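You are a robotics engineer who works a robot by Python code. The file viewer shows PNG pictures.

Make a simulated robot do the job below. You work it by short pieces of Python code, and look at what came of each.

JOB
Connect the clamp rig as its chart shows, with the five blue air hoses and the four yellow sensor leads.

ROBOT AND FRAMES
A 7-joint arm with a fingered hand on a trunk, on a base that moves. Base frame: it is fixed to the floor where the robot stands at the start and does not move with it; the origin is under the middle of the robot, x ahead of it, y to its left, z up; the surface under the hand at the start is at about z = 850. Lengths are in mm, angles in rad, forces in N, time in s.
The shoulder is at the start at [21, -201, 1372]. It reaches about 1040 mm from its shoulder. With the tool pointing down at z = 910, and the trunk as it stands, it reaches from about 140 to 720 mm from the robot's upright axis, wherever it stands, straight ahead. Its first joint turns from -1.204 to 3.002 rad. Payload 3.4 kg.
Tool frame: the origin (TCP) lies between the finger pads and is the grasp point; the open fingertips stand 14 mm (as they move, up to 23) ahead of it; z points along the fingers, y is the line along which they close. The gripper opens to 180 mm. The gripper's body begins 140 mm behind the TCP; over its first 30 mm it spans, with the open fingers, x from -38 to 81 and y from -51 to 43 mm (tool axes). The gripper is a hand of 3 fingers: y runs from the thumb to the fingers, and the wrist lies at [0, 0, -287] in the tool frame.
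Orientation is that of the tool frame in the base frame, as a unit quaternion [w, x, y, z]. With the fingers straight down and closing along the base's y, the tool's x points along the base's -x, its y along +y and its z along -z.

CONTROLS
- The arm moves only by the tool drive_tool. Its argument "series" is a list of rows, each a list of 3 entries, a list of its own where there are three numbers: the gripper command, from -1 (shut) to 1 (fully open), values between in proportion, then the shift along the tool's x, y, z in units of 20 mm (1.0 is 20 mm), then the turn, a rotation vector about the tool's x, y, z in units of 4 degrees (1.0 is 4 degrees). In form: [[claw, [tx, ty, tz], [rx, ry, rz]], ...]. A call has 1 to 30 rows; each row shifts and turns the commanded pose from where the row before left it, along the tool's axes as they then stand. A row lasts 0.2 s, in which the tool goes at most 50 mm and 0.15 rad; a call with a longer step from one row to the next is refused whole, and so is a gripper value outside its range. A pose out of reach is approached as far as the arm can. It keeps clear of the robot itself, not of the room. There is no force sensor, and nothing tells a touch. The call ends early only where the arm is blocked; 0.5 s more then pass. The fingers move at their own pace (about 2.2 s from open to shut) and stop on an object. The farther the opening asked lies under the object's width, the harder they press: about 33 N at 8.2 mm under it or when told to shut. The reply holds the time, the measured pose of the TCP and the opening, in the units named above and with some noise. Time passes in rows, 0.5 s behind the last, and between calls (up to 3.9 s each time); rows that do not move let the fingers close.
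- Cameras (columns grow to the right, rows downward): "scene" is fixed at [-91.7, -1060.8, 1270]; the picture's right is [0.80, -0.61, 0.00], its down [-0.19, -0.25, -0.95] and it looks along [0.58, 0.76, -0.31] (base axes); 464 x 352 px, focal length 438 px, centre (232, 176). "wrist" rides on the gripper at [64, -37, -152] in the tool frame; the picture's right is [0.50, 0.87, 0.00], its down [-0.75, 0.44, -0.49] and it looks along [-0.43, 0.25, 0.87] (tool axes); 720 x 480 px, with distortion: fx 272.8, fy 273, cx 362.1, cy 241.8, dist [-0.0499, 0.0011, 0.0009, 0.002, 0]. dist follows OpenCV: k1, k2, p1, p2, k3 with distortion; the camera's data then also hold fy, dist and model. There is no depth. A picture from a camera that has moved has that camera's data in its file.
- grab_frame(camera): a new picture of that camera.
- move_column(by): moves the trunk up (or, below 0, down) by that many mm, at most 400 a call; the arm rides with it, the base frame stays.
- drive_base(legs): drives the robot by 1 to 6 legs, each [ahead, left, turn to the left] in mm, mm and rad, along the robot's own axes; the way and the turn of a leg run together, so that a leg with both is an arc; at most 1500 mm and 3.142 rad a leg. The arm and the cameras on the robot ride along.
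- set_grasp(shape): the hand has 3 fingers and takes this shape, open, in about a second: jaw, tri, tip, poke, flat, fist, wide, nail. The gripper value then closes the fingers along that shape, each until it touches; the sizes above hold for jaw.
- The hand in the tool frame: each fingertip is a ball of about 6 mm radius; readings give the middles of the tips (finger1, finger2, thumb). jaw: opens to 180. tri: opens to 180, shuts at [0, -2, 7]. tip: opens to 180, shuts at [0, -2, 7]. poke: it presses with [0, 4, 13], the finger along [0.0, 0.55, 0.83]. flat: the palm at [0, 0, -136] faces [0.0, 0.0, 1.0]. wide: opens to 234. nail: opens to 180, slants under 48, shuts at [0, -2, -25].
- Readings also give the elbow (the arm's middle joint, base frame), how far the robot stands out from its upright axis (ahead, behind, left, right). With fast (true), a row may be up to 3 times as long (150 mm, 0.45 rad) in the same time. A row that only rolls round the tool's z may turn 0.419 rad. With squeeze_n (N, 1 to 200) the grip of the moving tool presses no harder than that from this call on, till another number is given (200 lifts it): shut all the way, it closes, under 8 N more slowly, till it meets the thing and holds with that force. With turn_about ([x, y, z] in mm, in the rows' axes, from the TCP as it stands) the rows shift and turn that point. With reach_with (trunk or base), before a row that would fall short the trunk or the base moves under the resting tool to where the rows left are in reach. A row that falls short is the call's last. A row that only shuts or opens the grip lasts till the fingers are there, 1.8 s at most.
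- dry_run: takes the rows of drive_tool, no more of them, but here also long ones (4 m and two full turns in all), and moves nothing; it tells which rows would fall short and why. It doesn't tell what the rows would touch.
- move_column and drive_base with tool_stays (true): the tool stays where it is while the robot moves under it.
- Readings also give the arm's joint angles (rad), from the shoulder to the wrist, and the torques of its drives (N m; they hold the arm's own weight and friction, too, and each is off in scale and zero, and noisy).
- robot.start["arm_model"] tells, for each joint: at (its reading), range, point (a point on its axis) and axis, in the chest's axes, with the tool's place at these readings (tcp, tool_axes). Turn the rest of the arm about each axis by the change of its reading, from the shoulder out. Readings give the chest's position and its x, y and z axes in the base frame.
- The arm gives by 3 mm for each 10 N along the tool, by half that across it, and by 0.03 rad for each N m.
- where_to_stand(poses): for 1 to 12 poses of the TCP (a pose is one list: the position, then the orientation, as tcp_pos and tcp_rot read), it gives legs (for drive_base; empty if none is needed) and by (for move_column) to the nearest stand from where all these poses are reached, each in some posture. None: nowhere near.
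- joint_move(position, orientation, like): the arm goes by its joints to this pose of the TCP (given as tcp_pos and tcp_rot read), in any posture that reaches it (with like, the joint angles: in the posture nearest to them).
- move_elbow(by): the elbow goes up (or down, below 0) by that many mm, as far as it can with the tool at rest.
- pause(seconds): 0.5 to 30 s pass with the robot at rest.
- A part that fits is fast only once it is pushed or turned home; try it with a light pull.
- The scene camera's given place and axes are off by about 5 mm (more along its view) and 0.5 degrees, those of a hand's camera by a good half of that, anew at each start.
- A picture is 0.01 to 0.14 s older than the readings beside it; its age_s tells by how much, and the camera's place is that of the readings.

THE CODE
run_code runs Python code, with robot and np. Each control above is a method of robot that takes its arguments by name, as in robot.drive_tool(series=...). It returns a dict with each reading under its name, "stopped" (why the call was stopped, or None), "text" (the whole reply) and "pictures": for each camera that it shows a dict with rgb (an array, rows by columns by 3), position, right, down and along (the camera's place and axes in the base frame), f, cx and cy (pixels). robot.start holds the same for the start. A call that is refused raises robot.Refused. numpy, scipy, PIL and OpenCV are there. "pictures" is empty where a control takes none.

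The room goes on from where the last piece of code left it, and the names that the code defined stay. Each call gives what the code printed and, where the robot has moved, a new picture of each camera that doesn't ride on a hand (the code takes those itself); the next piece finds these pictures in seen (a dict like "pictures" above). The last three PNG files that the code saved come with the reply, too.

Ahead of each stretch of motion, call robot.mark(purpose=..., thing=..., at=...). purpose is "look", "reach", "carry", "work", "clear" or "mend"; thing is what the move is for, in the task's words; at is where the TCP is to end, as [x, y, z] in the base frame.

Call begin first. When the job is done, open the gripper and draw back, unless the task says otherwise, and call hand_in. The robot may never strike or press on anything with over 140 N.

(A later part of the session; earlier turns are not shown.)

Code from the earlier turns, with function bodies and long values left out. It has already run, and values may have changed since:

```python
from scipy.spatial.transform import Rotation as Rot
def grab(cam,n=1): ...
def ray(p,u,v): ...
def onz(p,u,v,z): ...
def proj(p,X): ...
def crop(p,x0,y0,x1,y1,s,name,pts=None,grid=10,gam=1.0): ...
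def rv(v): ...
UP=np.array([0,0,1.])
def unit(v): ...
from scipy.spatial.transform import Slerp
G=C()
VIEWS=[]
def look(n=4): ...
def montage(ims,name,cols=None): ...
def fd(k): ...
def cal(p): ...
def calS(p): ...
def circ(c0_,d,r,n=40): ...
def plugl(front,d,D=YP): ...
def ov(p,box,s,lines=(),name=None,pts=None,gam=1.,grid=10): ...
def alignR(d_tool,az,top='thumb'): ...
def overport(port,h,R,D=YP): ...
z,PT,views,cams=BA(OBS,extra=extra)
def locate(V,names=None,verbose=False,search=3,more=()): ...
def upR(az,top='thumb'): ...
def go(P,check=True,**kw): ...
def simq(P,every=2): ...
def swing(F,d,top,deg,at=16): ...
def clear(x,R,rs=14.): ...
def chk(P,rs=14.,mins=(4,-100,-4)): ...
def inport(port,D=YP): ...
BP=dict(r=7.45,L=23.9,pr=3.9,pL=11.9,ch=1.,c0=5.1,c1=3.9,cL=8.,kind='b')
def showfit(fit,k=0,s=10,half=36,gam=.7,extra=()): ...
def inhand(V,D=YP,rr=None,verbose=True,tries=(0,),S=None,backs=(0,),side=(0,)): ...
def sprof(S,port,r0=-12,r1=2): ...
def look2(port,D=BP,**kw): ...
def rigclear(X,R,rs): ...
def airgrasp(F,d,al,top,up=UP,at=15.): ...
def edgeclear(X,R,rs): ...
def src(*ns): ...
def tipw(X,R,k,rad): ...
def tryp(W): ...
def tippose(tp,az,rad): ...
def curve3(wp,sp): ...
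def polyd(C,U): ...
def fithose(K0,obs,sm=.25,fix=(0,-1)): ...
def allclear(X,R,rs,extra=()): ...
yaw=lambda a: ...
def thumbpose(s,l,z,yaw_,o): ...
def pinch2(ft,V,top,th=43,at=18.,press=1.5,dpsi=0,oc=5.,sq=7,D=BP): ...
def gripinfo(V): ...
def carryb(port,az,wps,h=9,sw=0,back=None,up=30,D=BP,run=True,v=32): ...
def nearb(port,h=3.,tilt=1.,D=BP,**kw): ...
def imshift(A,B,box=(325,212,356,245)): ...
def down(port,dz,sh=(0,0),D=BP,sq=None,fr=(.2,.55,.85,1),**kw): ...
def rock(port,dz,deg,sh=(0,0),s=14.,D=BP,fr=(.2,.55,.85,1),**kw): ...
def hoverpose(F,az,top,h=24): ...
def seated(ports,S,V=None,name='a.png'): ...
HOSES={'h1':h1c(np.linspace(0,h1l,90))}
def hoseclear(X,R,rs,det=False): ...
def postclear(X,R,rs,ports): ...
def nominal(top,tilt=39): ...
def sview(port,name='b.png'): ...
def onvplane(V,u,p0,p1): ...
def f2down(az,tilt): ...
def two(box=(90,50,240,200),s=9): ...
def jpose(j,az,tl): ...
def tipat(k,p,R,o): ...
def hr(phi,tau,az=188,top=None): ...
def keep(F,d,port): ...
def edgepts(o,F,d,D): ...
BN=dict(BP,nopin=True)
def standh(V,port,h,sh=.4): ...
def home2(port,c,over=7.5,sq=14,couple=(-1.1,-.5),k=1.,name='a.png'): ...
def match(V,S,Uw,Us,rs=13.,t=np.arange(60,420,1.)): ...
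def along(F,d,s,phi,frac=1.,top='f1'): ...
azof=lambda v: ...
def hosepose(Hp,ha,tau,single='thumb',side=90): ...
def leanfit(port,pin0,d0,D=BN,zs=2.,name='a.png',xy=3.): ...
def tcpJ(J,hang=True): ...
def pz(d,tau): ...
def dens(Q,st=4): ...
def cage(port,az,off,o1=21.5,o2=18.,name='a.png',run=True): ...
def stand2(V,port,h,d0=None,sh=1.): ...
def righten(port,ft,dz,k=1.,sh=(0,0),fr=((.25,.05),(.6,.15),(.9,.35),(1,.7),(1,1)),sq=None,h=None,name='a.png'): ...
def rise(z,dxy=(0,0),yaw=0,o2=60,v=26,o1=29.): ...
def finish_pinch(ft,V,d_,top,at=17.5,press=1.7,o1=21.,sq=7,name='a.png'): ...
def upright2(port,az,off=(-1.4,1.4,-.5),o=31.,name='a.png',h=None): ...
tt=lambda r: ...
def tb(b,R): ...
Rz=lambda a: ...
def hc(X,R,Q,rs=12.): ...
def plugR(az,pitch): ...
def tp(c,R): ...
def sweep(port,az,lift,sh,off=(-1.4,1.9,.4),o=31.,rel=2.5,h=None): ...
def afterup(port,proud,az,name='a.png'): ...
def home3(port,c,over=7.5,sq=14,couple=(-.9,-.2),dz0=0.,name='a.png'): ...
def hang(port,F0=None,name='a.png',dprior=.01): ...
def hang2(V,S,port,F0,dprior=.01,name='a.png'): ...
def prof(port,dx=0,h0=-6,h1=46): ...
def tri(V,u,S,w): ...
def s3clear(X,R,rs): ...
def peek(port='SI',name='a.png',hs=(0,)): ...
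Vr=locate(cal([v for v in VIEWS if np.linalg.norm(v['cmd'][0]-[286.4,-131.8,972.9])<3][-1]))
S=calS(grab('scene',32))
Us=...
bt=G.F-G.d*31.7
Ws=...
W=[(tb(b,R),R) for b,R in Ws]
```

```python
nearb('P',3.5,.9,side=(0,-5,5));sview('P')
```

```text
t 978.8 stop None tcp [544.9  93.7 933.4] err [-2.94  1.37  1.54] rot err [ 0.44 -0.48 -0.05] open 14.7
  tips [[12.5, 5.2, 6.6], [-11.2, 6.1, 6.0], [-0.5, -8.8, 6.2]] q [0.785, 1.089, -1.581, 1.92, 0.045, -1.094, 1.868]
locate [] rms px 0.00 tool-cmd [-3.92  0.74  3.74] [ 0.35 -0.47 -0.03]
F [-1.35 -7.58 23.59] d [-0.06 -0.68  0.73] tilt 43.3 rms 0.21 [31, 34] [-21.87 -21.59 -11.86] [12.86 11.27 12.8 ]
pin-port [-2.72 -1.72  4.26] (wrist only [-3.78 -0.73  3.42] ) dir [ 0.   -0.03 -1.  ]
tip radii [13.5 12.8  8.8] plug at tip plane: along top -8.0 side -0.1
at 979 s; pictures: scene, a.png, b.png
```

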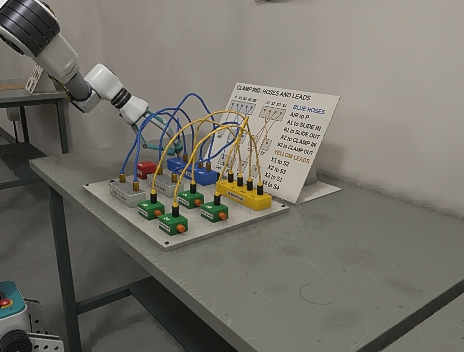

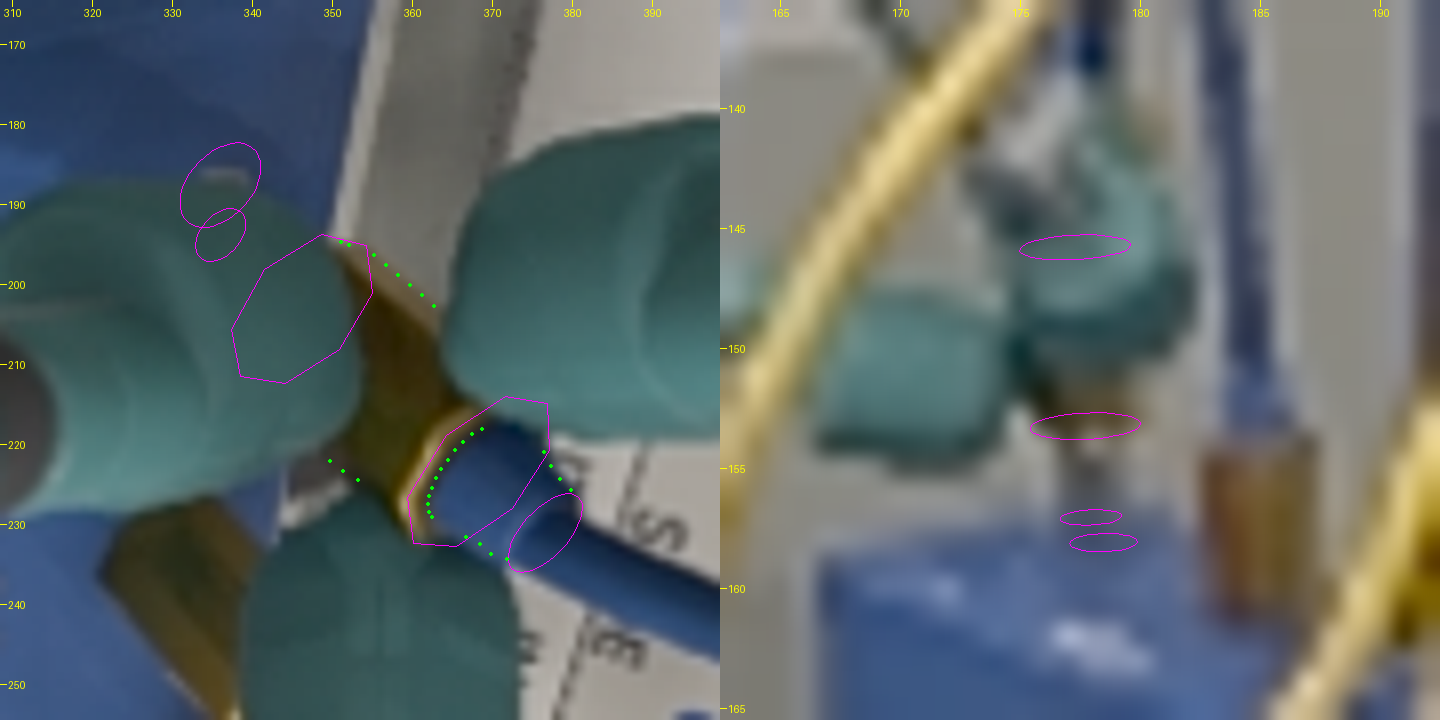

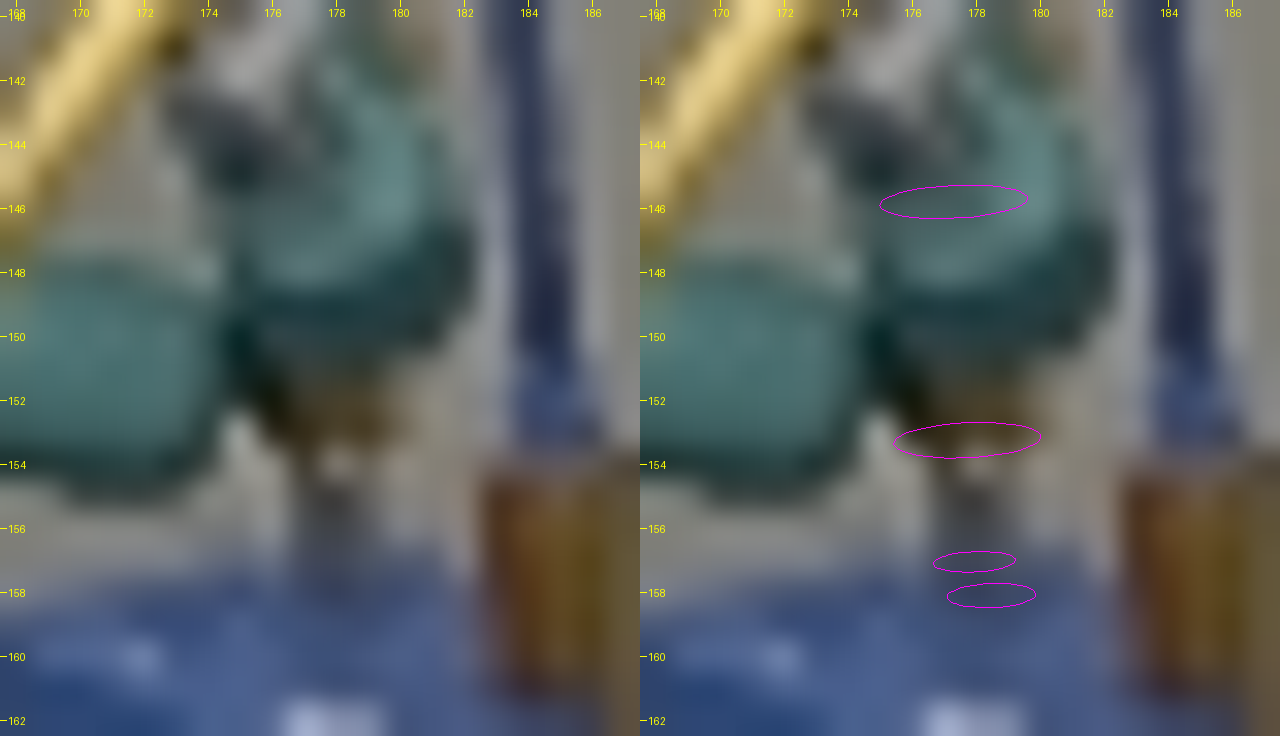

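```python
import cv2
def track(V0,V1,pts,half=9,rng=5,res=.5):
    """shift (mm, in the plane) of ortho patches round 3D points between a located view V0 and a view V1"""
    out=[]
    for p in pts:
        def patch(V,h):
            g=np.arange(-h,h+.01,res);X,Y=np.meshgrid(g,g);Q=np.c_[X.ravel()+p[0],Y.ravel()+p[1],np.full(X.size,p[2])];U=proj(V,Q).reshape(len(g),len(g),2).astype(np.float32)
            return cv2.remap(V['rgb'].astype(np.float32),U[...,0],U[...,1],cv2.INTER_CUBIC).mean(2)
        a=patch(V0,half);b=patch(V1,half+rng);m=cv2.matchTemplate(b,a,cv2.TM_CCOEFF_NORMED);j,i=np.unravel_index(m.argmax(),m.shape)
        if 0<i<m.shape[1]-1 and 0<j<m.shape[0]-1:
            sp=lambda l,c,r:.5*(l-r)/(l-2*c+r)
            s=np.array([i+sp(*m[j,i-1:i+2]),j+sp(*m[j-1:j+2,i])])*res-rng;out.append((np.array(p),proj(V1,np.array(p)+np.r_[s,0])[0],m.max(),s))
    return out
def relocate(V0,V1,pts,**kw):
    T=[t for t in track(V0,V1,pts,**kw) if t[2]>.8];more=[]
    for i,(p,u,q,s) in enumerate(T):PT['scrT%d'%i]=p;more.append(('scrT%d'%i,u));print(p.round(),round(q,2),s.round(2))
    V=locate(V1,more=more)
    for k,_ in more:PT.pop(k)
    return V
VP0=locate(cal([v for v in VIEWS if np.linalg.norm(v['cmd'][0]-[547.6,94.7,941.8])<1][-1]))
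FP=[onz(VP0,291,189,897),onz(VP0,284,166,897),onz(VP0,339,148,897),onz(VP0,150,262,902.7),onz(VP0,95,288,902.7)];print(np.round(FP))
V=relocate(VP0,cal(look(12)),FP);G.V=V
ov(V,(300,165,390,245),10,[circ(PT['P'],UP,4.3),circ(PT['P'],UP,5.3)],gam=.7,grid=10).save('a.png')
```

```text
locate ['P'] rms px 0.04 tool-cmd [-0.67  1.24  1.73] [ 0.46 -0.3   0.1 ]
[[533.  91. 897.]
 [525. 111. 897.]
 [569. 113. 897.]
 [447.  83. 903.]
 [424.  82. 903.]]
[525. 111. 897.] 0.87 [-1.48 -3.18]
[424.  82. 903.] 0.94 [-3.2  -3.28]
locate ['scrT0', 'scrT1'] rms px 0.09 tool-cmd [-1.18  2.42  1.79] [ 0.34 -0.42  0.07]
at 979 s; pictures: a.png
```

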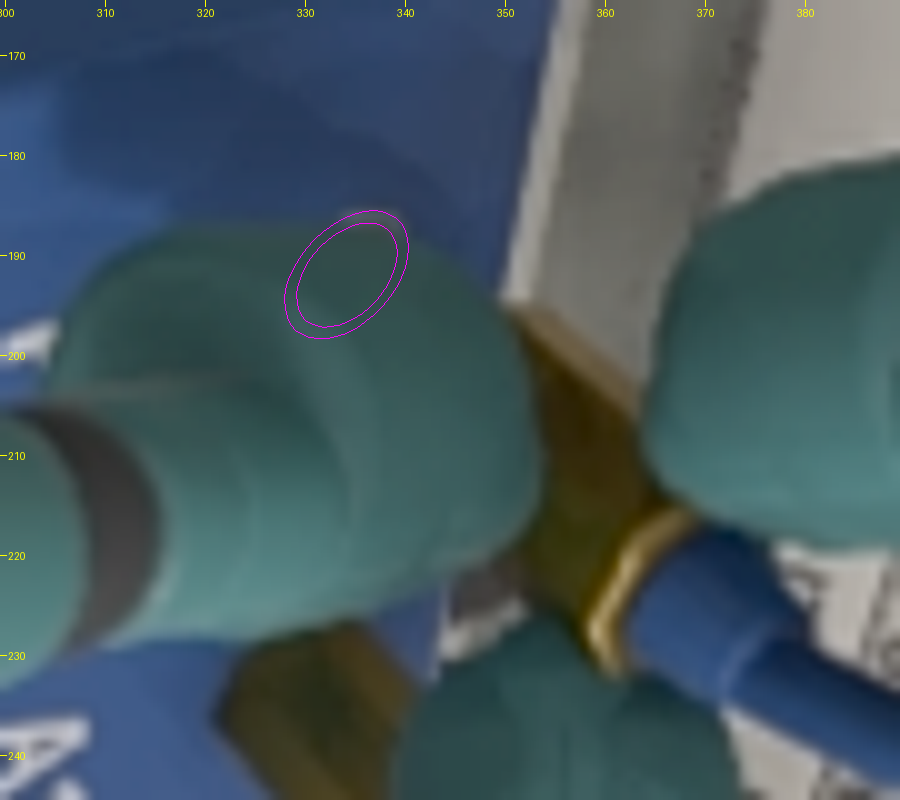

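```python
def status2(port,V,D=BP,side=(0,-5,5),backs=(0,),scene=True,name='a.png'):
    S=calS(grab('scene',48));ft=inhand(V,D,S=S if scene else None,backs=backs,side=side);x,R=V['tool'];pin=x+R@(ft['F']+ft['d']*D['pL']);print('pin-port',pin-PT[port],'(wrist only',ft['pin1']-PT[port],') dir',R@ft['d'])
    u=proj(S,PT[port])[0].round()
    montage([showfit(ft,s=8,half=45,extra=[(circ(PT[port],UP,4.3)-x)@R]),ov(S,(u[0]-10,u[1]-18,u[0]+10,u[1]+5),31,plugl(x+R@ft['F'],R@ft['d'],D)+[circ(PT[port],UP,4.3)],gam=.8,grid=2)],name)
    G.V,G.ft,G.pin,G.S=V,ft,pin,S;G.F,G.d=ft['F'],ft['d'];gripinfo(V)
status2('P',V,backs=(0,1.5))
```

```text
F [-0.74 -7.96 21.97] d [-0.06 -0.68  0.73] tilt 43.3 rms 0.24 [31, 36] [-20.92 -20.64 -10.91] [12.12 11.66 11.42]
pin-port [-1.04  1.06  3.22] (wrist only [-0.55  0.52  1.72] ) dir [ 0.   -0.03 -1.  ]
tip radii [13.5 12.8  8.8] plug at tip plane: along top -6.1 side 0.4
at 979 s; pictures: a.png
```

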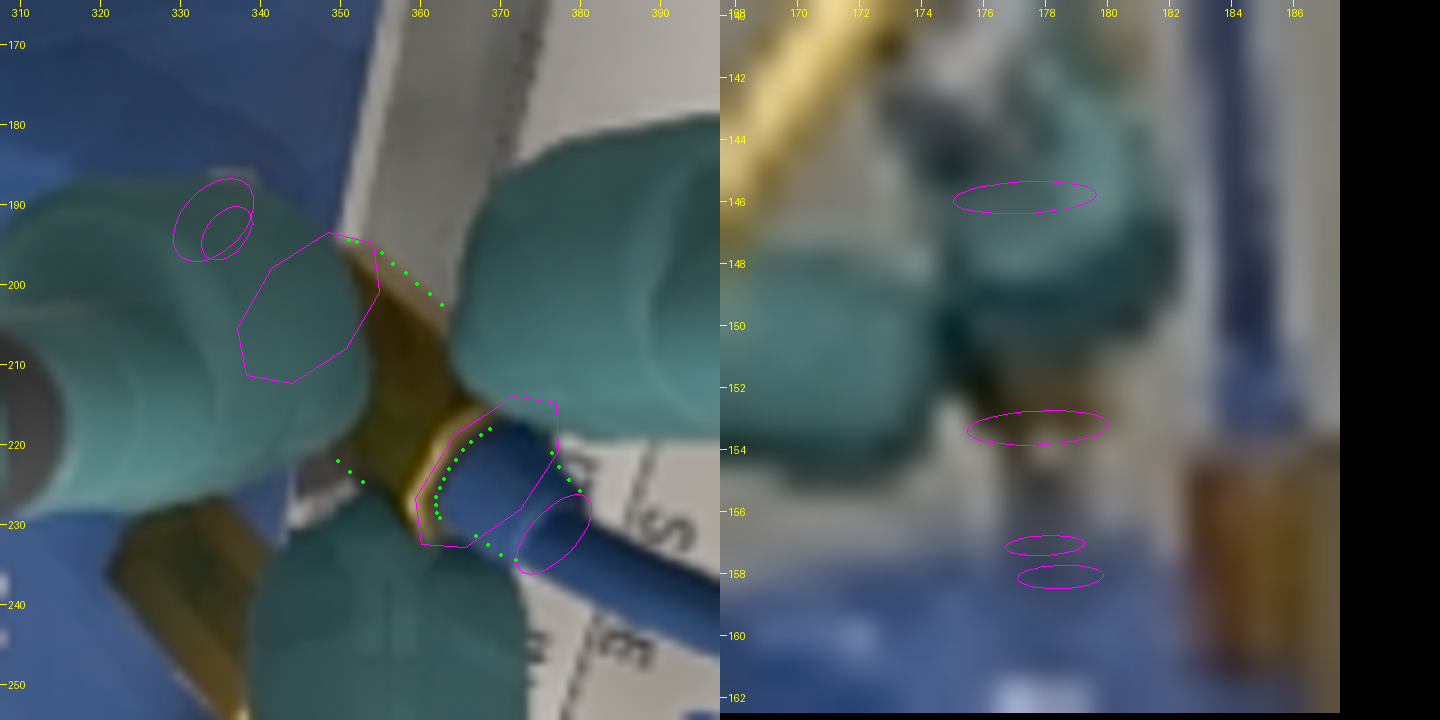

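```python
VP1=G.V;V0=G.V;o0=V0['tool'][0]-G.x;X0=G.x.copy()
go([(X0+np.r_[np.array([1.,-.9])*min(1,2.5*t),-5.5*t],G.R,G.o) for t in(.15,.4,.7,.92,1)])
FP=[np.array([525.,111,897]),np.array([424.,82,902.7]),np.array([447.,83,902.7]),np.array([569.,113,897]),np.array([534.,52,897])]
V=relocate(VP1,cal(look(12)),FP);status2('P',V,D=BN,backs=(0,2));print('defl',V['tool'][0]-G.x-o0,'shift',imshift(V0,V))
inport('P',BN)
```

```text
t 981.1 stop None tcp [546.4  92.1 928.6] err [-2.44  0.67  2.24] rot err [ 0.44 -0.56  0.13] open 14.8
  tips [[12.8, 6.0, 6.5], [-11.2, 6.1, 6.0], [-0.5, -8.8, 6.2]] q [0.778, 1.084, -1.58, 1.899, 0.04, -1.08, 1.871]
[525. 111. 897.] 0.92 [-1.78 -0.84]
[424.  82. 903.] 0.99 [-1.97 -1.53]
[447.  83. 903.] 0.94 [-2.09 -1.34]
[569. 113. 897.] 0.97 [-1.48 -1.41]
[534.  52. 897.] 0.96 [-1.57 -1.77]
locate ['scrT0', 'scrT1', 'scrT2', 'scrT3', 'scrT4'] rms px 0.26 tool-cmd [-0.45  1.55  1.64] [ 0.52 -0.41 -0.06]
F [-0.92 -8.67 23.99] d [-0.   -0.76  0.65] tilt 49.2 rms 0.25 [35, 17] [-22.57 -22.91 -11.52] [14.15 11.08 13.57]
pin-port [ 0.52  0.03 -4.35] (wrist only [ 0.58  0.06 -3.85] ) dir [-0.07  0.07 -1.  ]
tip radii [14.1 12.8  8.8] plug at tip plane: along top -11.0 side -0.9
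defl [ 0.72 -0.86 -0.14] shift [0.9  1.94]
in port: pin [-0.18  0.4  -4.5 ] dir [-0.1   0.08 -0.99] [33] 0.26 (array([-22.65, -23.07, -11.37]), array([14.27, 11.09, 13.45]))
at 981 s; pictures: scene, a.png
```

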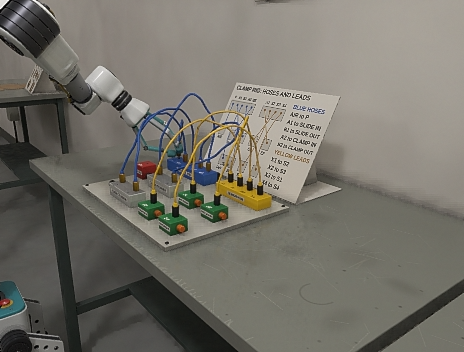

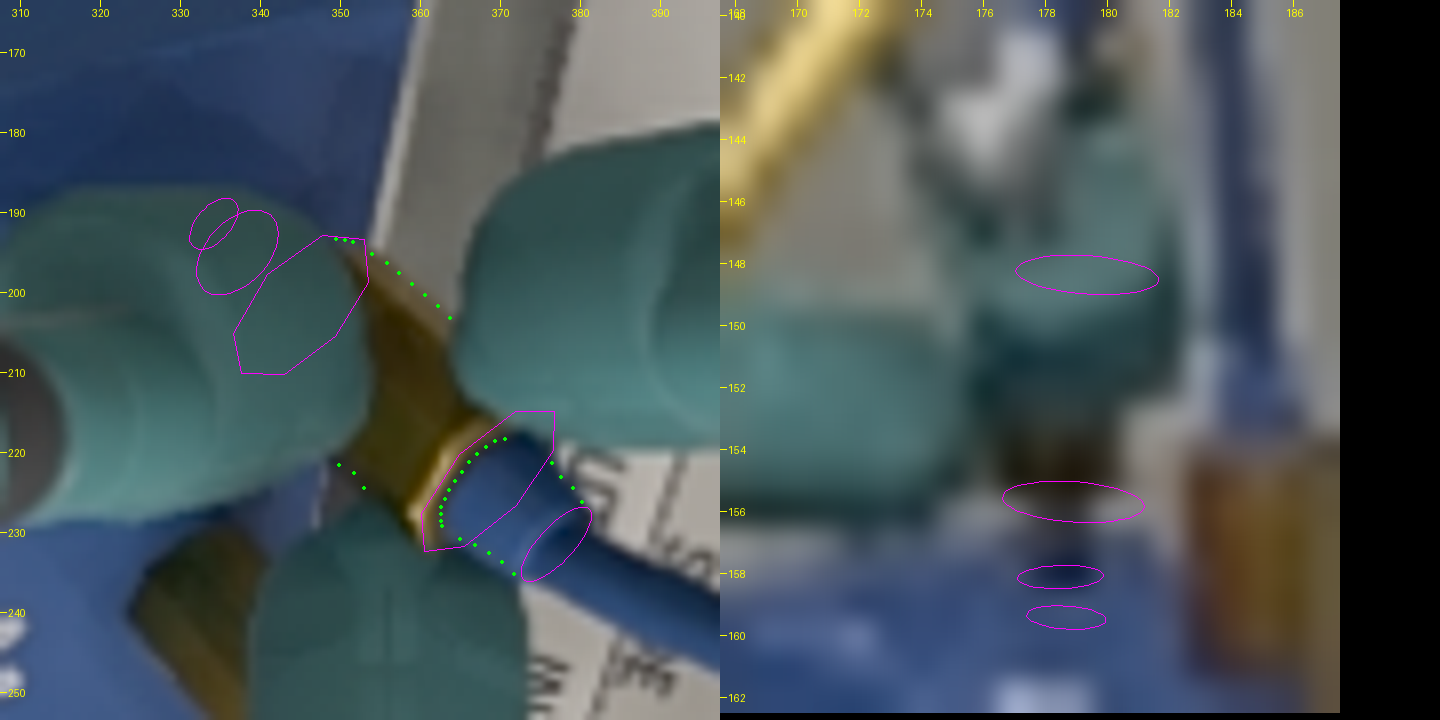

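```python
V0=G.V;o0=V0['tool'][0]-G.x;X0=G.x.copy()
go([(X0+np.array(a),G.R,G.o) for a in((-.5,.4,-.3),(-1.,.8,-.9),(-1.1,.8,-1.6),(-1.1,.8,-1.9))])
V=relocate(VP1,cal(look(12)),FP);status2('P',V,D=BN,backs=(0,2));print('defl',V['tool'][0]-G.x-o0,'shift',imshift(V0,V))
inport('P',BN);sview('P','b.png')
```

```text
t 982.1 stop None tcp [546.3  92.9 927.2] err [-1.44  0.67  2.74] rot err [ 0.38 -0.65  0.02] open 14.8
  tips [[12.8, 6.0, 6.5], [-11.2, 6.1, 6.0], [-0.5, -8.8, 6.2]] q [0.775, 1.082, -1.58, 1.901, 0.035, -1.082, 1.874]
[424.  82. 903.] 0.95 [-1.73 -2.35]
[447.  83. 903.] 0.84 [-3.57 -1.44]
[569. 113. 897.] 0.94 [-1.66 -2.05]
[534.  52. 897.] 0.97 [-1.33 -2.6 ]
locate ['scrT0', 'scrT1', 'scrT2', 'scrT3'] rms px 1.65 tool-cmd [-0.53  1.67  2.76] [ 0.39 -0.46 -0.09]
F [-0.84 -7.84 23.54] d [-0.01 -0.72  0.69] tilt 46.1 rms 0.24 [32, 18] [-21.96 -22.07 -11.34] [13.62 11.05 13.16]
pin-port [ 0.22  0.42 -4.25] (wrist only [ 0.36  0.35 -3.88] ) dir [-0.02  0.03 -1.  ]
tip radii [14.1 12.8  8.8] plug at tip plane: along top -9.3 side -0.5
defl [-0.07  0.12  1.11] shift [0.82 0.73]
in port: pin [ 0.06  0.37 -4.41] dir [-0.03  0.04 -1.  ] [32] 0.22 (array([-22.1 , -22.2 , -11.38]), array([13.77, 11.  , 13.25]))
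at 982 s; pictures: scene, a.png, b.png
```

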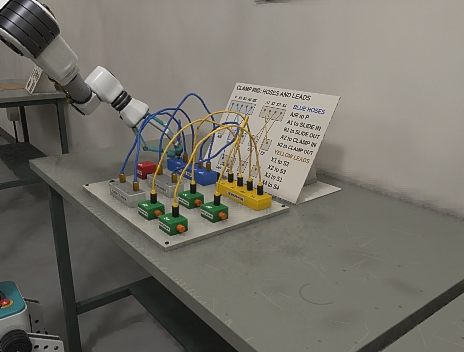

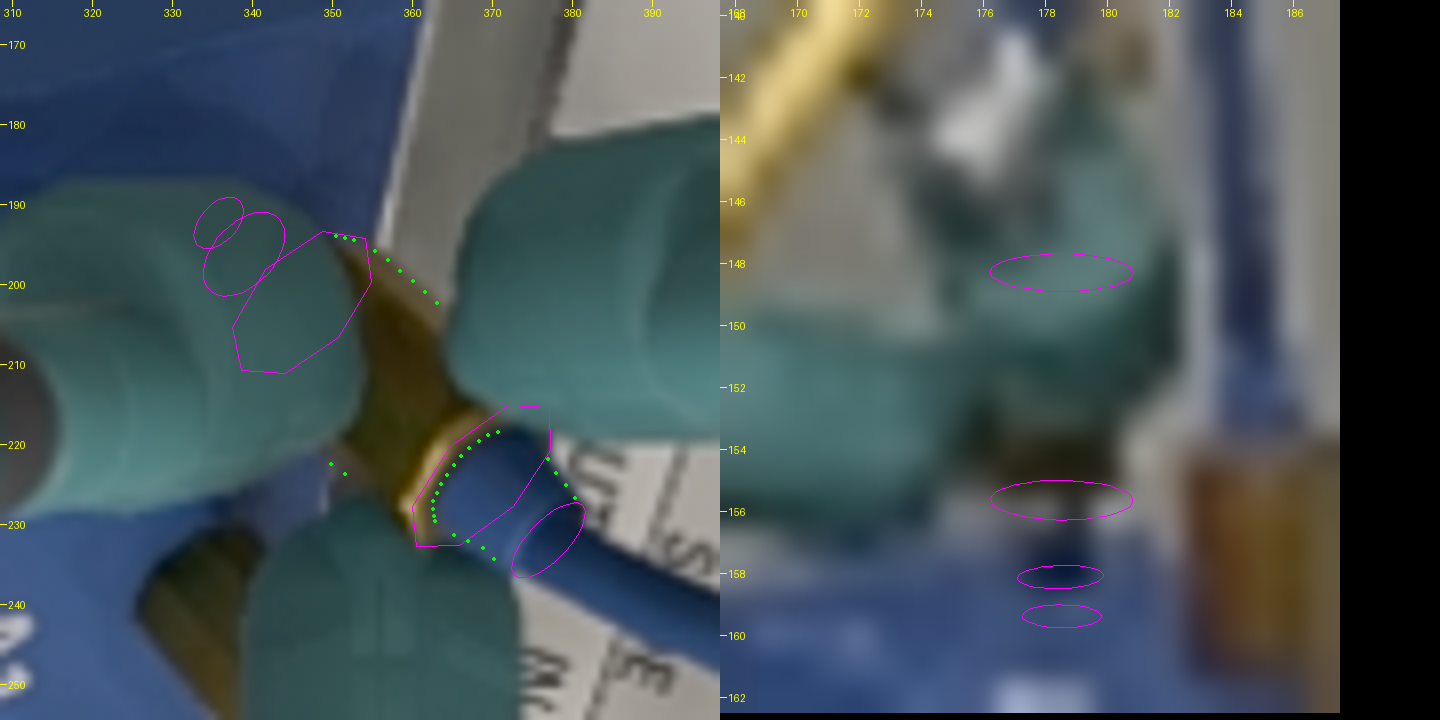

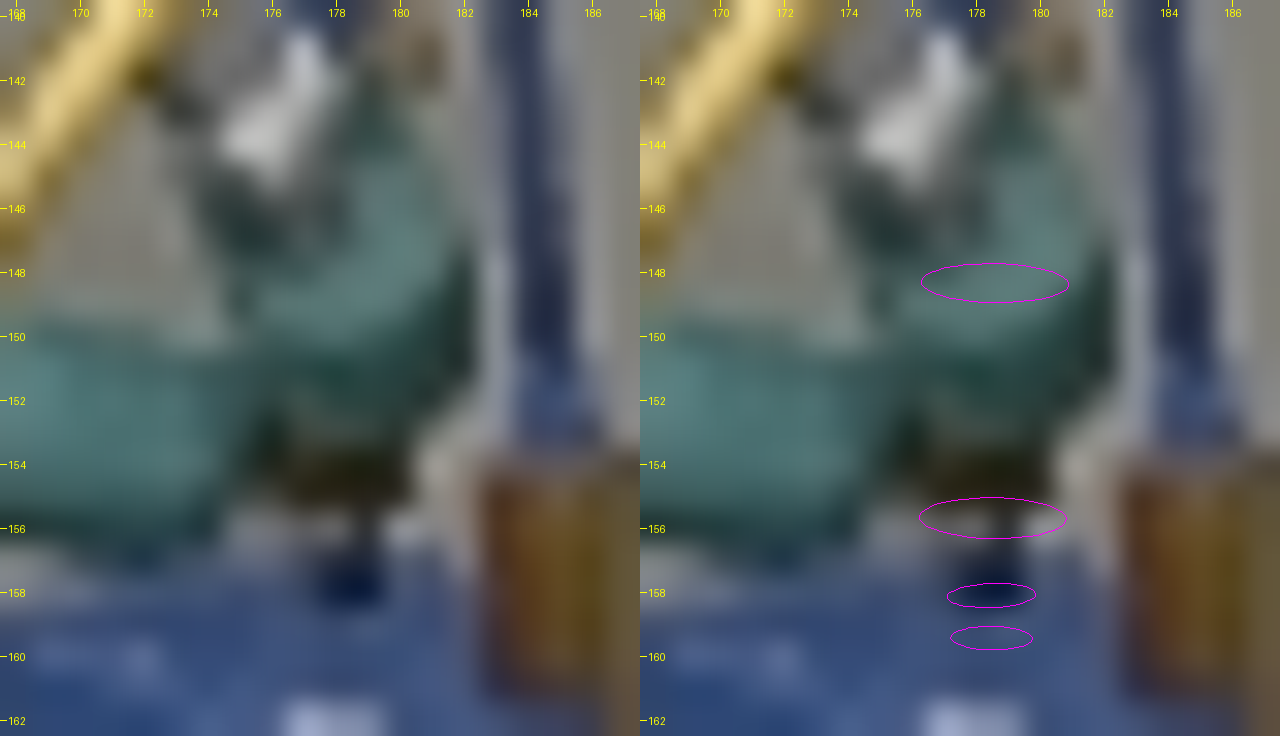

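```python
V0=G.V;x,R=V0['tool'];o0=x-G.x;pp=x+R@(G.F-G.d*20.);ax=unit(np.cross(R[:,2],-UP));P=[]
for t,s_ in((.2,(.2,-.2)),(.55,(-.3,.3)),(.85,(-.5,.2)),(1,(-.3,.2))):
    dR=rv(ax*np.radians(1.5*t));P.append((pp+dR@(x-pp)-o0+np.r_[s_,-1.5*t],dR@G.R,G.o))
go(P);G.F,G.d=swing(G.F,G.d,G.top,1.5,20)
V=relocate(VP1,cal(look(12)),[FP[1],FP[3],FP[4]]);status2('P',V,D=BN,backs=(0,2));print('defl',V['tool'][0]-G.x-o0,'shift',imshift(V0,V))
inport('P',BN);sview('P','b.png')
```

```text
t 983.6 stop None tcp [546.1  93.4 924.5] err [-1.41  1.    1.24] rot err [ 0.38 -0.56 -0.13] open 15.3
  tips [[11.7, 5.2, 6.6], [-10.8, 5.1, 6.1], [-0.5, -6.3, 4.9]] q [0.785, 1.084, -1.578, 1.901, 0.075, -1.077, 1.852]
[424.  82. 903.] 0.97 [-2.  -2.7]
[569. 113. 897.] 0.98 [-0.63 -2.61]
[534.  52. 897.] 0.97 [-0.95 -3.22]
locate ['scrT0', 'scrT1', 'scrT2'] rms px 0.04 tool-cmd [-0.97  1.53  2.32] [ 0.42 -0.46 -0.16]
F [-0.81 -7.08 24.58] d [-0.   -0.71  0.71] tilt 45.0 rms 0.2 [30, 16] [-21.46 -21.64 -14.47] [13.06 11.02 13.37]
pin-port [ 0.12  0.32 -6.42] (wrist only [ 0.53 -0.01 -6.12] ) dir [-0.03  0.04 -1.  ]
tip radii [12.8 11.9  6.3] plug at tip plane: along top -10.5 side -0.7
defl [-0.44 -0.15 -0.44] shift [1.92 1.59]
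in port: pin [-0.    0.34 -6.29] dir [-0.03  0.04 -1.  ] [30] 0.18 (array([-21.38, -21.49, -14.37]), array([12.94, 11.02, 13.2 ]))
at 984 s; pictures: scene, a.png, b.png
```

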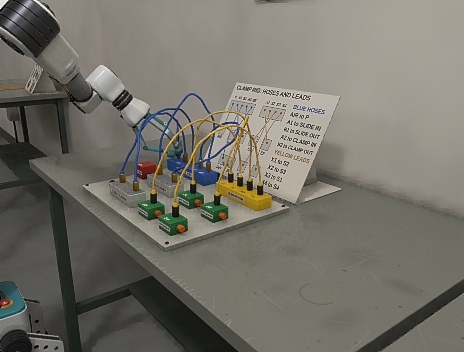

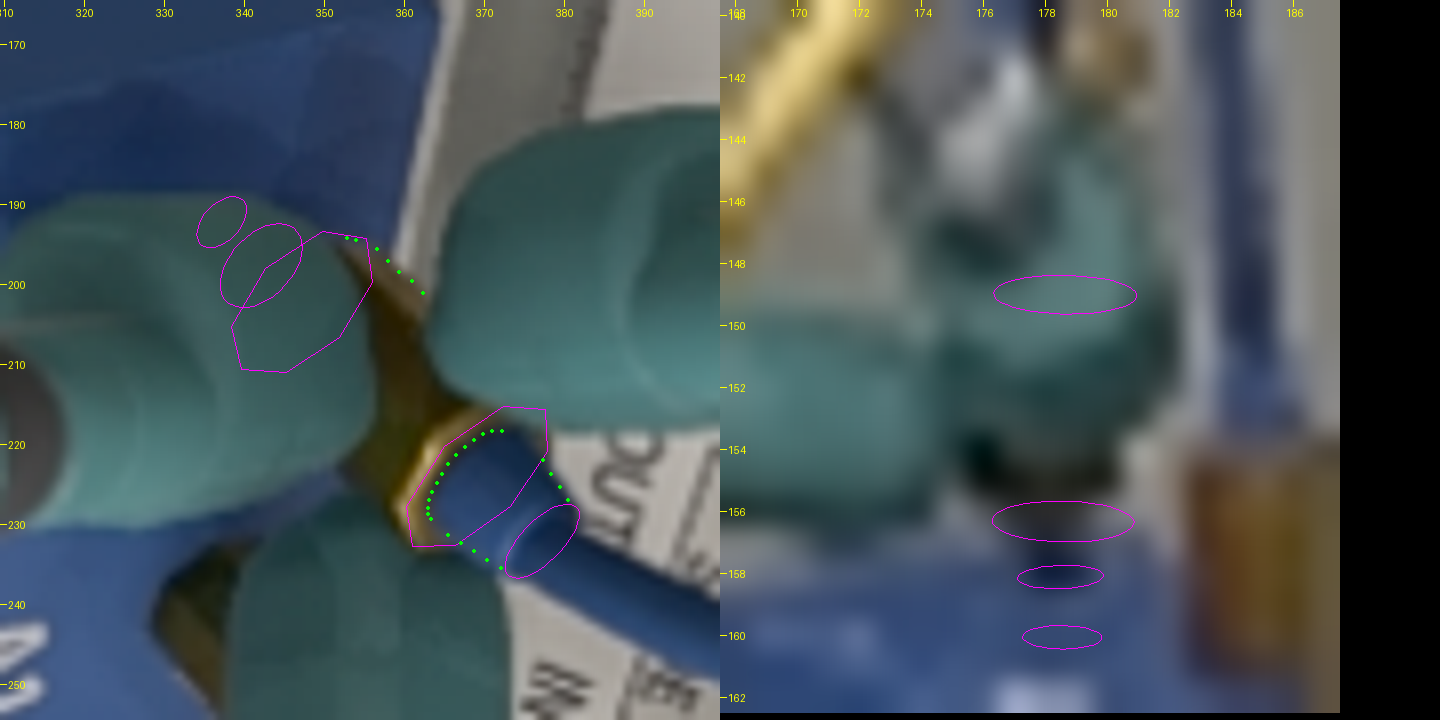

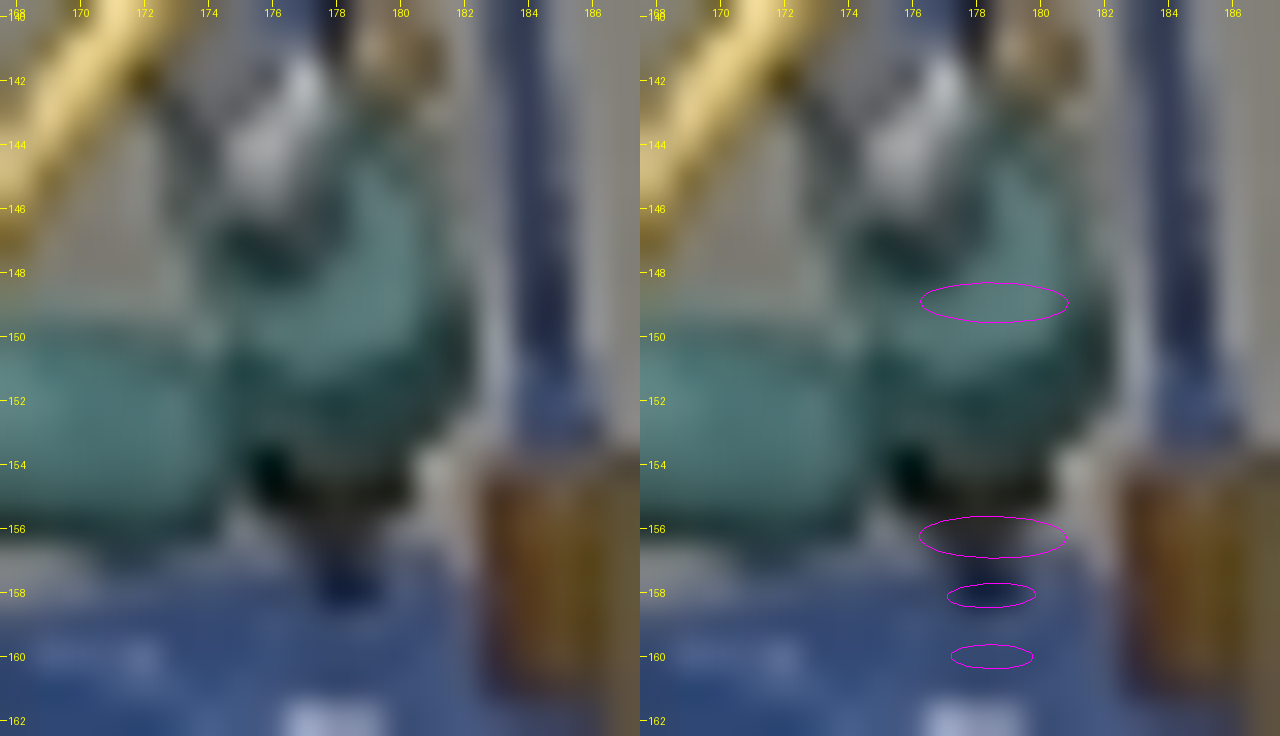

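```python
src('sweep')
L=[(i,v) for i,v in enumerate(VIEWS) if np.linalg.norm(v['cmd'][0]-[548,53,925])<14 and abs(v['cmd'][1][2,2])<.85]
ims=[]
for i,v in L[-5:]+[(0,G.V)]:
    print(i,(v['cmd'][0]-PT['A1' if i else 'P']).round(1),v['tips'].tolist());ims.append(crop(v,315,175,395,255,6,None,grid=20,gam=.7))
montage(ims,'a.png',3)
```

```text
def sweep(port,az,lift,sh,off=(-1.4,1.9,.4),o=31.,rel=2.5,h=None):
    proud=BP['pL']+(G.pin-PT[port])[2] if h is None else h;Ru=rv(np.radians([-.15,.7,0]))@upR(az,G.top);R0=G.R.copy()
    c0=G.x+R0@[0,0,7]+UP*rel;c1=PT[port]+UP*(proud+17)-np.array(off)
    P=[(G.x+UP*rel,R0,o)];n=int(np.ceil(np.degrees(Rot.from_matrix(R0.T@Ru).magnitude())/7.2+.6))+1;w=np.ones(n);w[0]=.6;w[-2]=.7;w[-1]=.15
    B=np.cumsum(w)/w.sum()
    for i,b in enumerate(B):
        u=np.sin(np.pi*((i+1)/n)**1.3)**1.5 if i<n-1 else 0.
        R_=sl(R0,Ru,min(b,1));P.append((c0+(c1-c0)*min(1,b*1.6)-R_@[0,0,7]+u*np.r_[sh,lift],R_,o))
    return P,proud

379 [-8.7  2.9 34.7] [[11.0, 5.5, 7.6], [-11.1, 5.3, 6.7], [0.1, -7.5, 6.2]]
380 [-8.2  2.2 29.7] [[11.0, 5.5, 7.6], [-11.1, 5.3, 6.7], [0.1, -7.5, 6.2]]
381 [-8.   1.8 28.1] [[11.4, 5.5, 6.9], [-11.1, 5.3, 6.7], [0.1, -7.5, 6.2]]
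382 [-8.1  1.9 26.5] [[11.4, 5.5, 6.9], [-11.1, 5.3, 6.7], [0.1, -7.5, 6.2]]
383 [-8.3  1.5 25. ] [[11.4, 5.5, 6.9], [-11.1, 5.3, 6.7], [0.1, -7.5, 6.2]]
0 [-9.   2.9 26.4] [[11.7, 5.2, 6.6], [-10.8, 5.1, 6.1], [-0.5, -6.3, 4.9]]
at 984 s; pictures: a.png
```

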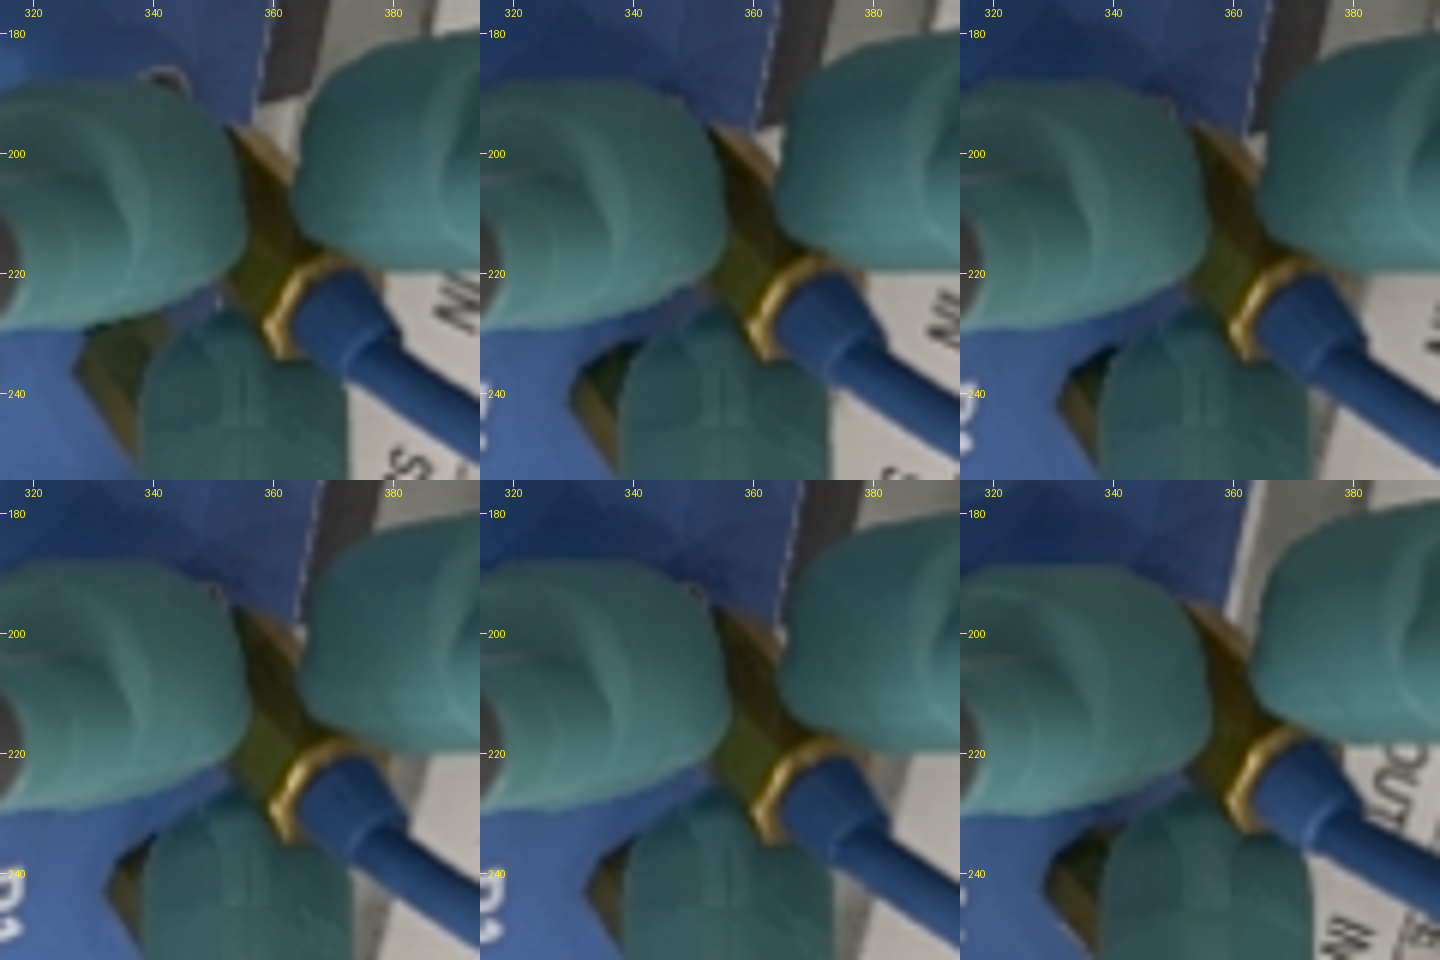

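```python
off=G.V['tool'][0]-G.x
for az,lift,sh,o in[(204,26,(0,7),31),(204,16,(0,6),28),(204,10,(0,6),27),(204,0,(0,5),26)]:
    P,pr=sweep('P',az,lift,sh,o=o,h=8.7,rel=2.)
    print(az,lift,[postclear(x+off,R,5.7+o/2,['A1'])[0] for x,R,_ in P],[hoseclear(x+off,R,5.7+o/2)['h4'][1] for x,R,_ in P])
    print('   tips above port',[round((x+R@[0,0,7]+off-PT['P'])[2]) for x,R,_ in P],'f1 az',[round(np.degrees(np.arctan2(*(R@np.r_[fd('f1')[:2]*40,-30])[[1,0]]))) for x,R,_ in P])
S=G.S;crop(S,150,105,200,165,18,'a.png',grid=5,gam=.8);crop(G.V,0,0,720,480,2,'b.png',grid=50,gam=.8)
```

```text
204 26 [11, 11, 14, 18, 24, 30, 33, 33, 30, 25, 20, 18] [10, 7, -1, -7, -1, 9, 16, 20, 22, 24, 24, 23]
   tips above port [26, 27, 31, 37, 44, 49, 53, 53, 49, 42, 33, 28] f1 az [76, 76, 76, 77, 77, 78, 79, 80, 81, 82, 83, 83]
204 16 [12, 12, 13, 16, 20, 23, 26, 26, 25, 22, 20, 18] [11, 7, 0, -5, -3, 6, 13, 18, 21, 23, 24, 23]
   tips above port [26, 27, 29, 33, 37, 41, 43, 43, 41, 36, 31, 28] f1 az [76, 76, 76, 77, 77, 78, 79, 80, 81, 82, 83, 83]
204 10 [12, 12, 13, 15, 18, 20, 22, 23, 23, 21, 20, 19] [11, 8, 1, -5, -5, 4, 12, 17, 21, 23, 24, 23]
   tips above port [26, 26, 28, 30, 33, 36, 37, 37, 36, 33, 30, 28] f1 az [76, 76, 76, 77, 77, 78, 79, 80, 81, 82, 83, 83]
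204 0 [13, 12, 12, 13, 14, 15, 17, 18, 19, 20, 19, 19] [11, 8, 1, -4, -7, 1, 10, 16, 20, 23, 23, 23]
   tips above port [26, 26, 26, 26, 27, 27, 28, 28, 28, 28, 28, 28] f1 az [76, 76, 76, 77, 77, 78, 79, 80, 81, 82, 83, 83]
at 984 s; pictures: a.png, b.png
```

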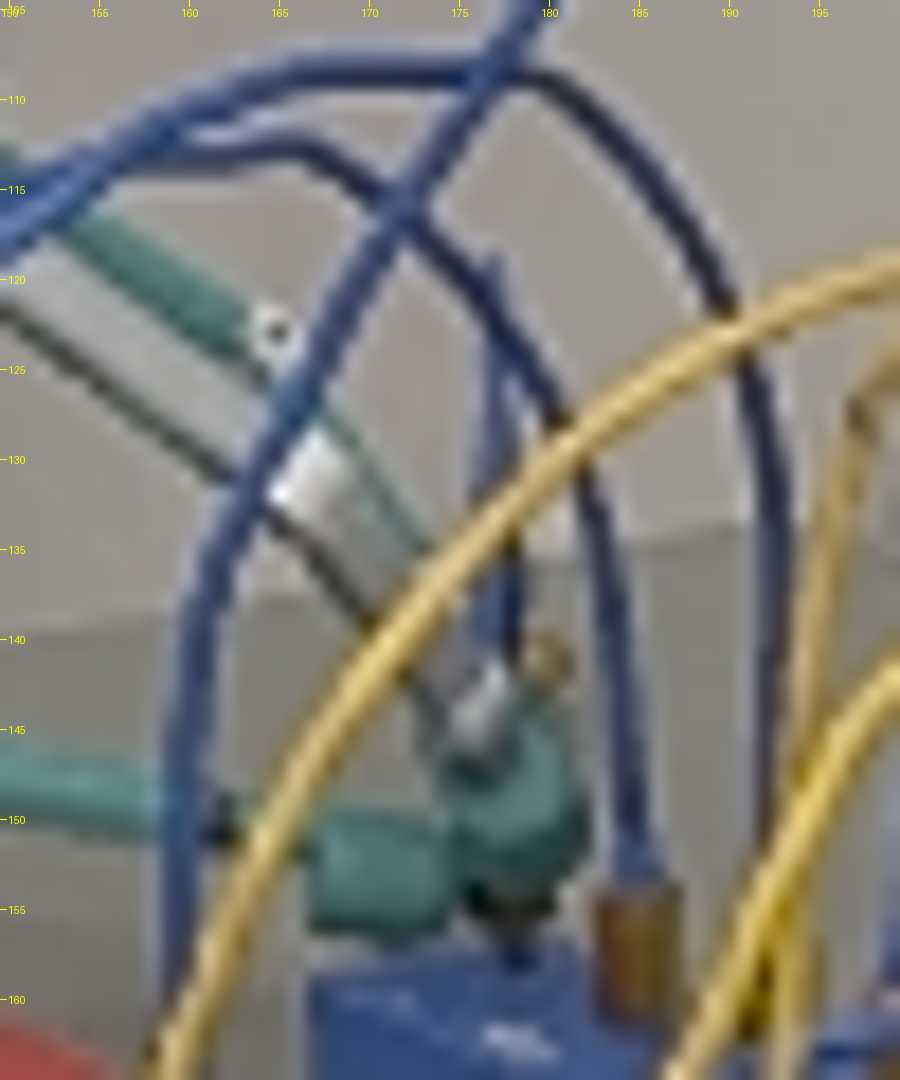

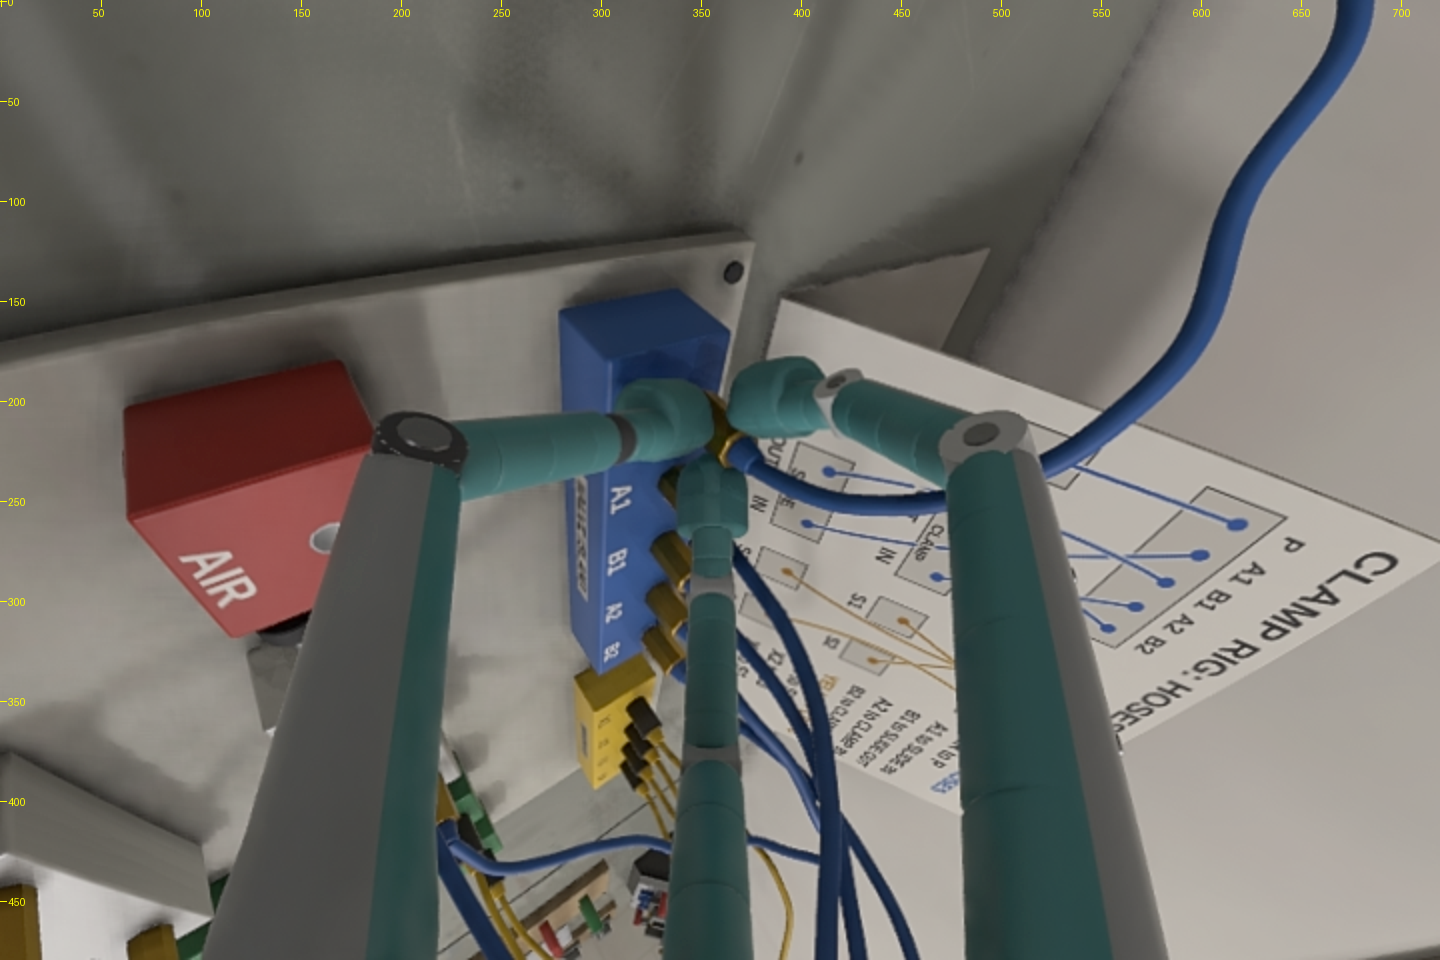

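```python
def sweep2(port,keys,proud,o=26.,rel=2.,off=(-1.2,1.7,.8),sh=(0,1.5),lift=3):
    R0=G.R.copy();Rs=[R0]+[hr(*k) for k in keys[:-1]]+[rv(np.radians([-.15,.7,0]))@upR(keys[-1],G.top)]
    s=np.r_[0,np.cumsum([Rot.from_matrix(a.T@b).magnitude() for a,b in zip(Rs[:-1],Rs[1:])])];SL=Slerp(s/s[-1],Rot.from_matrix(np.array(Rs)))
    c0=G.x+R0@[0,0,7]+UP*rel;c1=PT[port]+UP*(proud+17)-np.array(off)
    n=int(np.ceil(np.degrees(s[-1])/7.2+.6))+1;w=np.ones(n);w[0]=.6;w[-2]=.7;w[-1]=.2;P=[(G.x+UP*rel,R0,o)]
    for i,b in enumerate(np.cumsum(w)/w.sum()):
        u=np.sin(np.pi*(i+1)/n);R_=SL(min(b,1)).as_matrix();P.append((c0+(c1-c0)*min(1,b*1.6)-R_@[0,0,7]+u*np.r_[sh,lift],R_,o))
    return P
H5=dens([(556.5,89.5,937),(561,96,968),(577,119,995),(600,153,1003),(630,200,985),(660,260,945)])
for keys in([(174,31,128),(192,14,105),204],[(172,33,122),(190,18,98),204]):
    P=sweep2('P',keys,8.7)
    print([postclear(x+off,R,18.7,['A1'])[0] for x,R,_ in P],[min(hoseclear(x+off,R,18.7)['h4']) for x,R,_ in P],'own',[hc(x+off,R,H5,18.7)[0] for x,R,_ in P],'manif',[rigclear(x+off,R,18.7)[1] for x,R,_ in P][::2]);print(chk(P,19))
x,R=G.V['tool'];print('tips centre now',x+R@[0,0,7]-PT['P'])
match(G.V,G.S,[(400,245),(440,252),(525,234),(570,193),(600,150),(620,90),(660,40)],[(176.5,142),(176.6,130),(176.8,119),(177.5,125),(178,135),(178.3,141)],12.,np.arange(60,420,1.))
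```

```text
[13, 13, 14, 15, 16, 17, 17, 17, 17, 18, 18, 18, 19, 19] [11, 9, 5, 2, 4, 8, 11, 14, 17, 20, 21, 22, 23, 22] own [9, 10, 11, 12, 13, 14, 15, 15, 15, 15, 15, 14, 14, 14] manif [np.float64(6.4), np.float64(9.8), np.float64(14.0), np.float64(18.1), np.float64(19.8), np.float64(20.0), np.float64(21.1)]
rows 14 min clearance chart/rig/table [77.76  4.81 50.4 ] [13  0  0]
every row is in reach
True
[13, 13, 14, 15, 16, 18, 18, 18, 18, 18, 18, 18, 18, 19, 19] [11, 10, 6, 4, 5, 9, 12, 14, 17, 19, 20, 21, 22, 23, 22] own [9, 10, 11, 12, 13, 14, 15, 15, 15, 15, 15, 15, 14, 14, 14] manif [np.float64(6.4), np.float64(9.6), np.float64(13.6), np.float64(17.7), np.float64(18.8), np.float64(18.7), np.float64(20.5), np.float64(20.6)]
rows 15 min clearance chart/rig/table [77.76  4.81 50.4 ] [14  0  0]
every row is in reach
True
tips centre now [-5.56  2.69 23.52]
(400, 245) [([556.0, 96.0, 955.0], 12.1), ([559.0, 92.0, 952.0], 13.4)]
(440, 252) [([563.0, 106.0, 974.0], 15.7), ([566.0, 103.0, 973.0], 17.8)]
(525, 234) [([580.0, 133.0, 999.0], 26.8), ([581.0, 132.0, 999.0], 28.4)]
(570, 193) [([592.0, 154.0, 1001.0], 40.8)]
(600, 150) [([602.0, 171.0, 998.0], 55.3)]
(620, 90) [([613.0, 192.0, 989.0], 75.0), ([615.0, 192.0, 989.0], 76.4)]
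(660, 40) [([625.0, 212.0, 988.0], 96.6)]
at 984 s; pictures: scene
```

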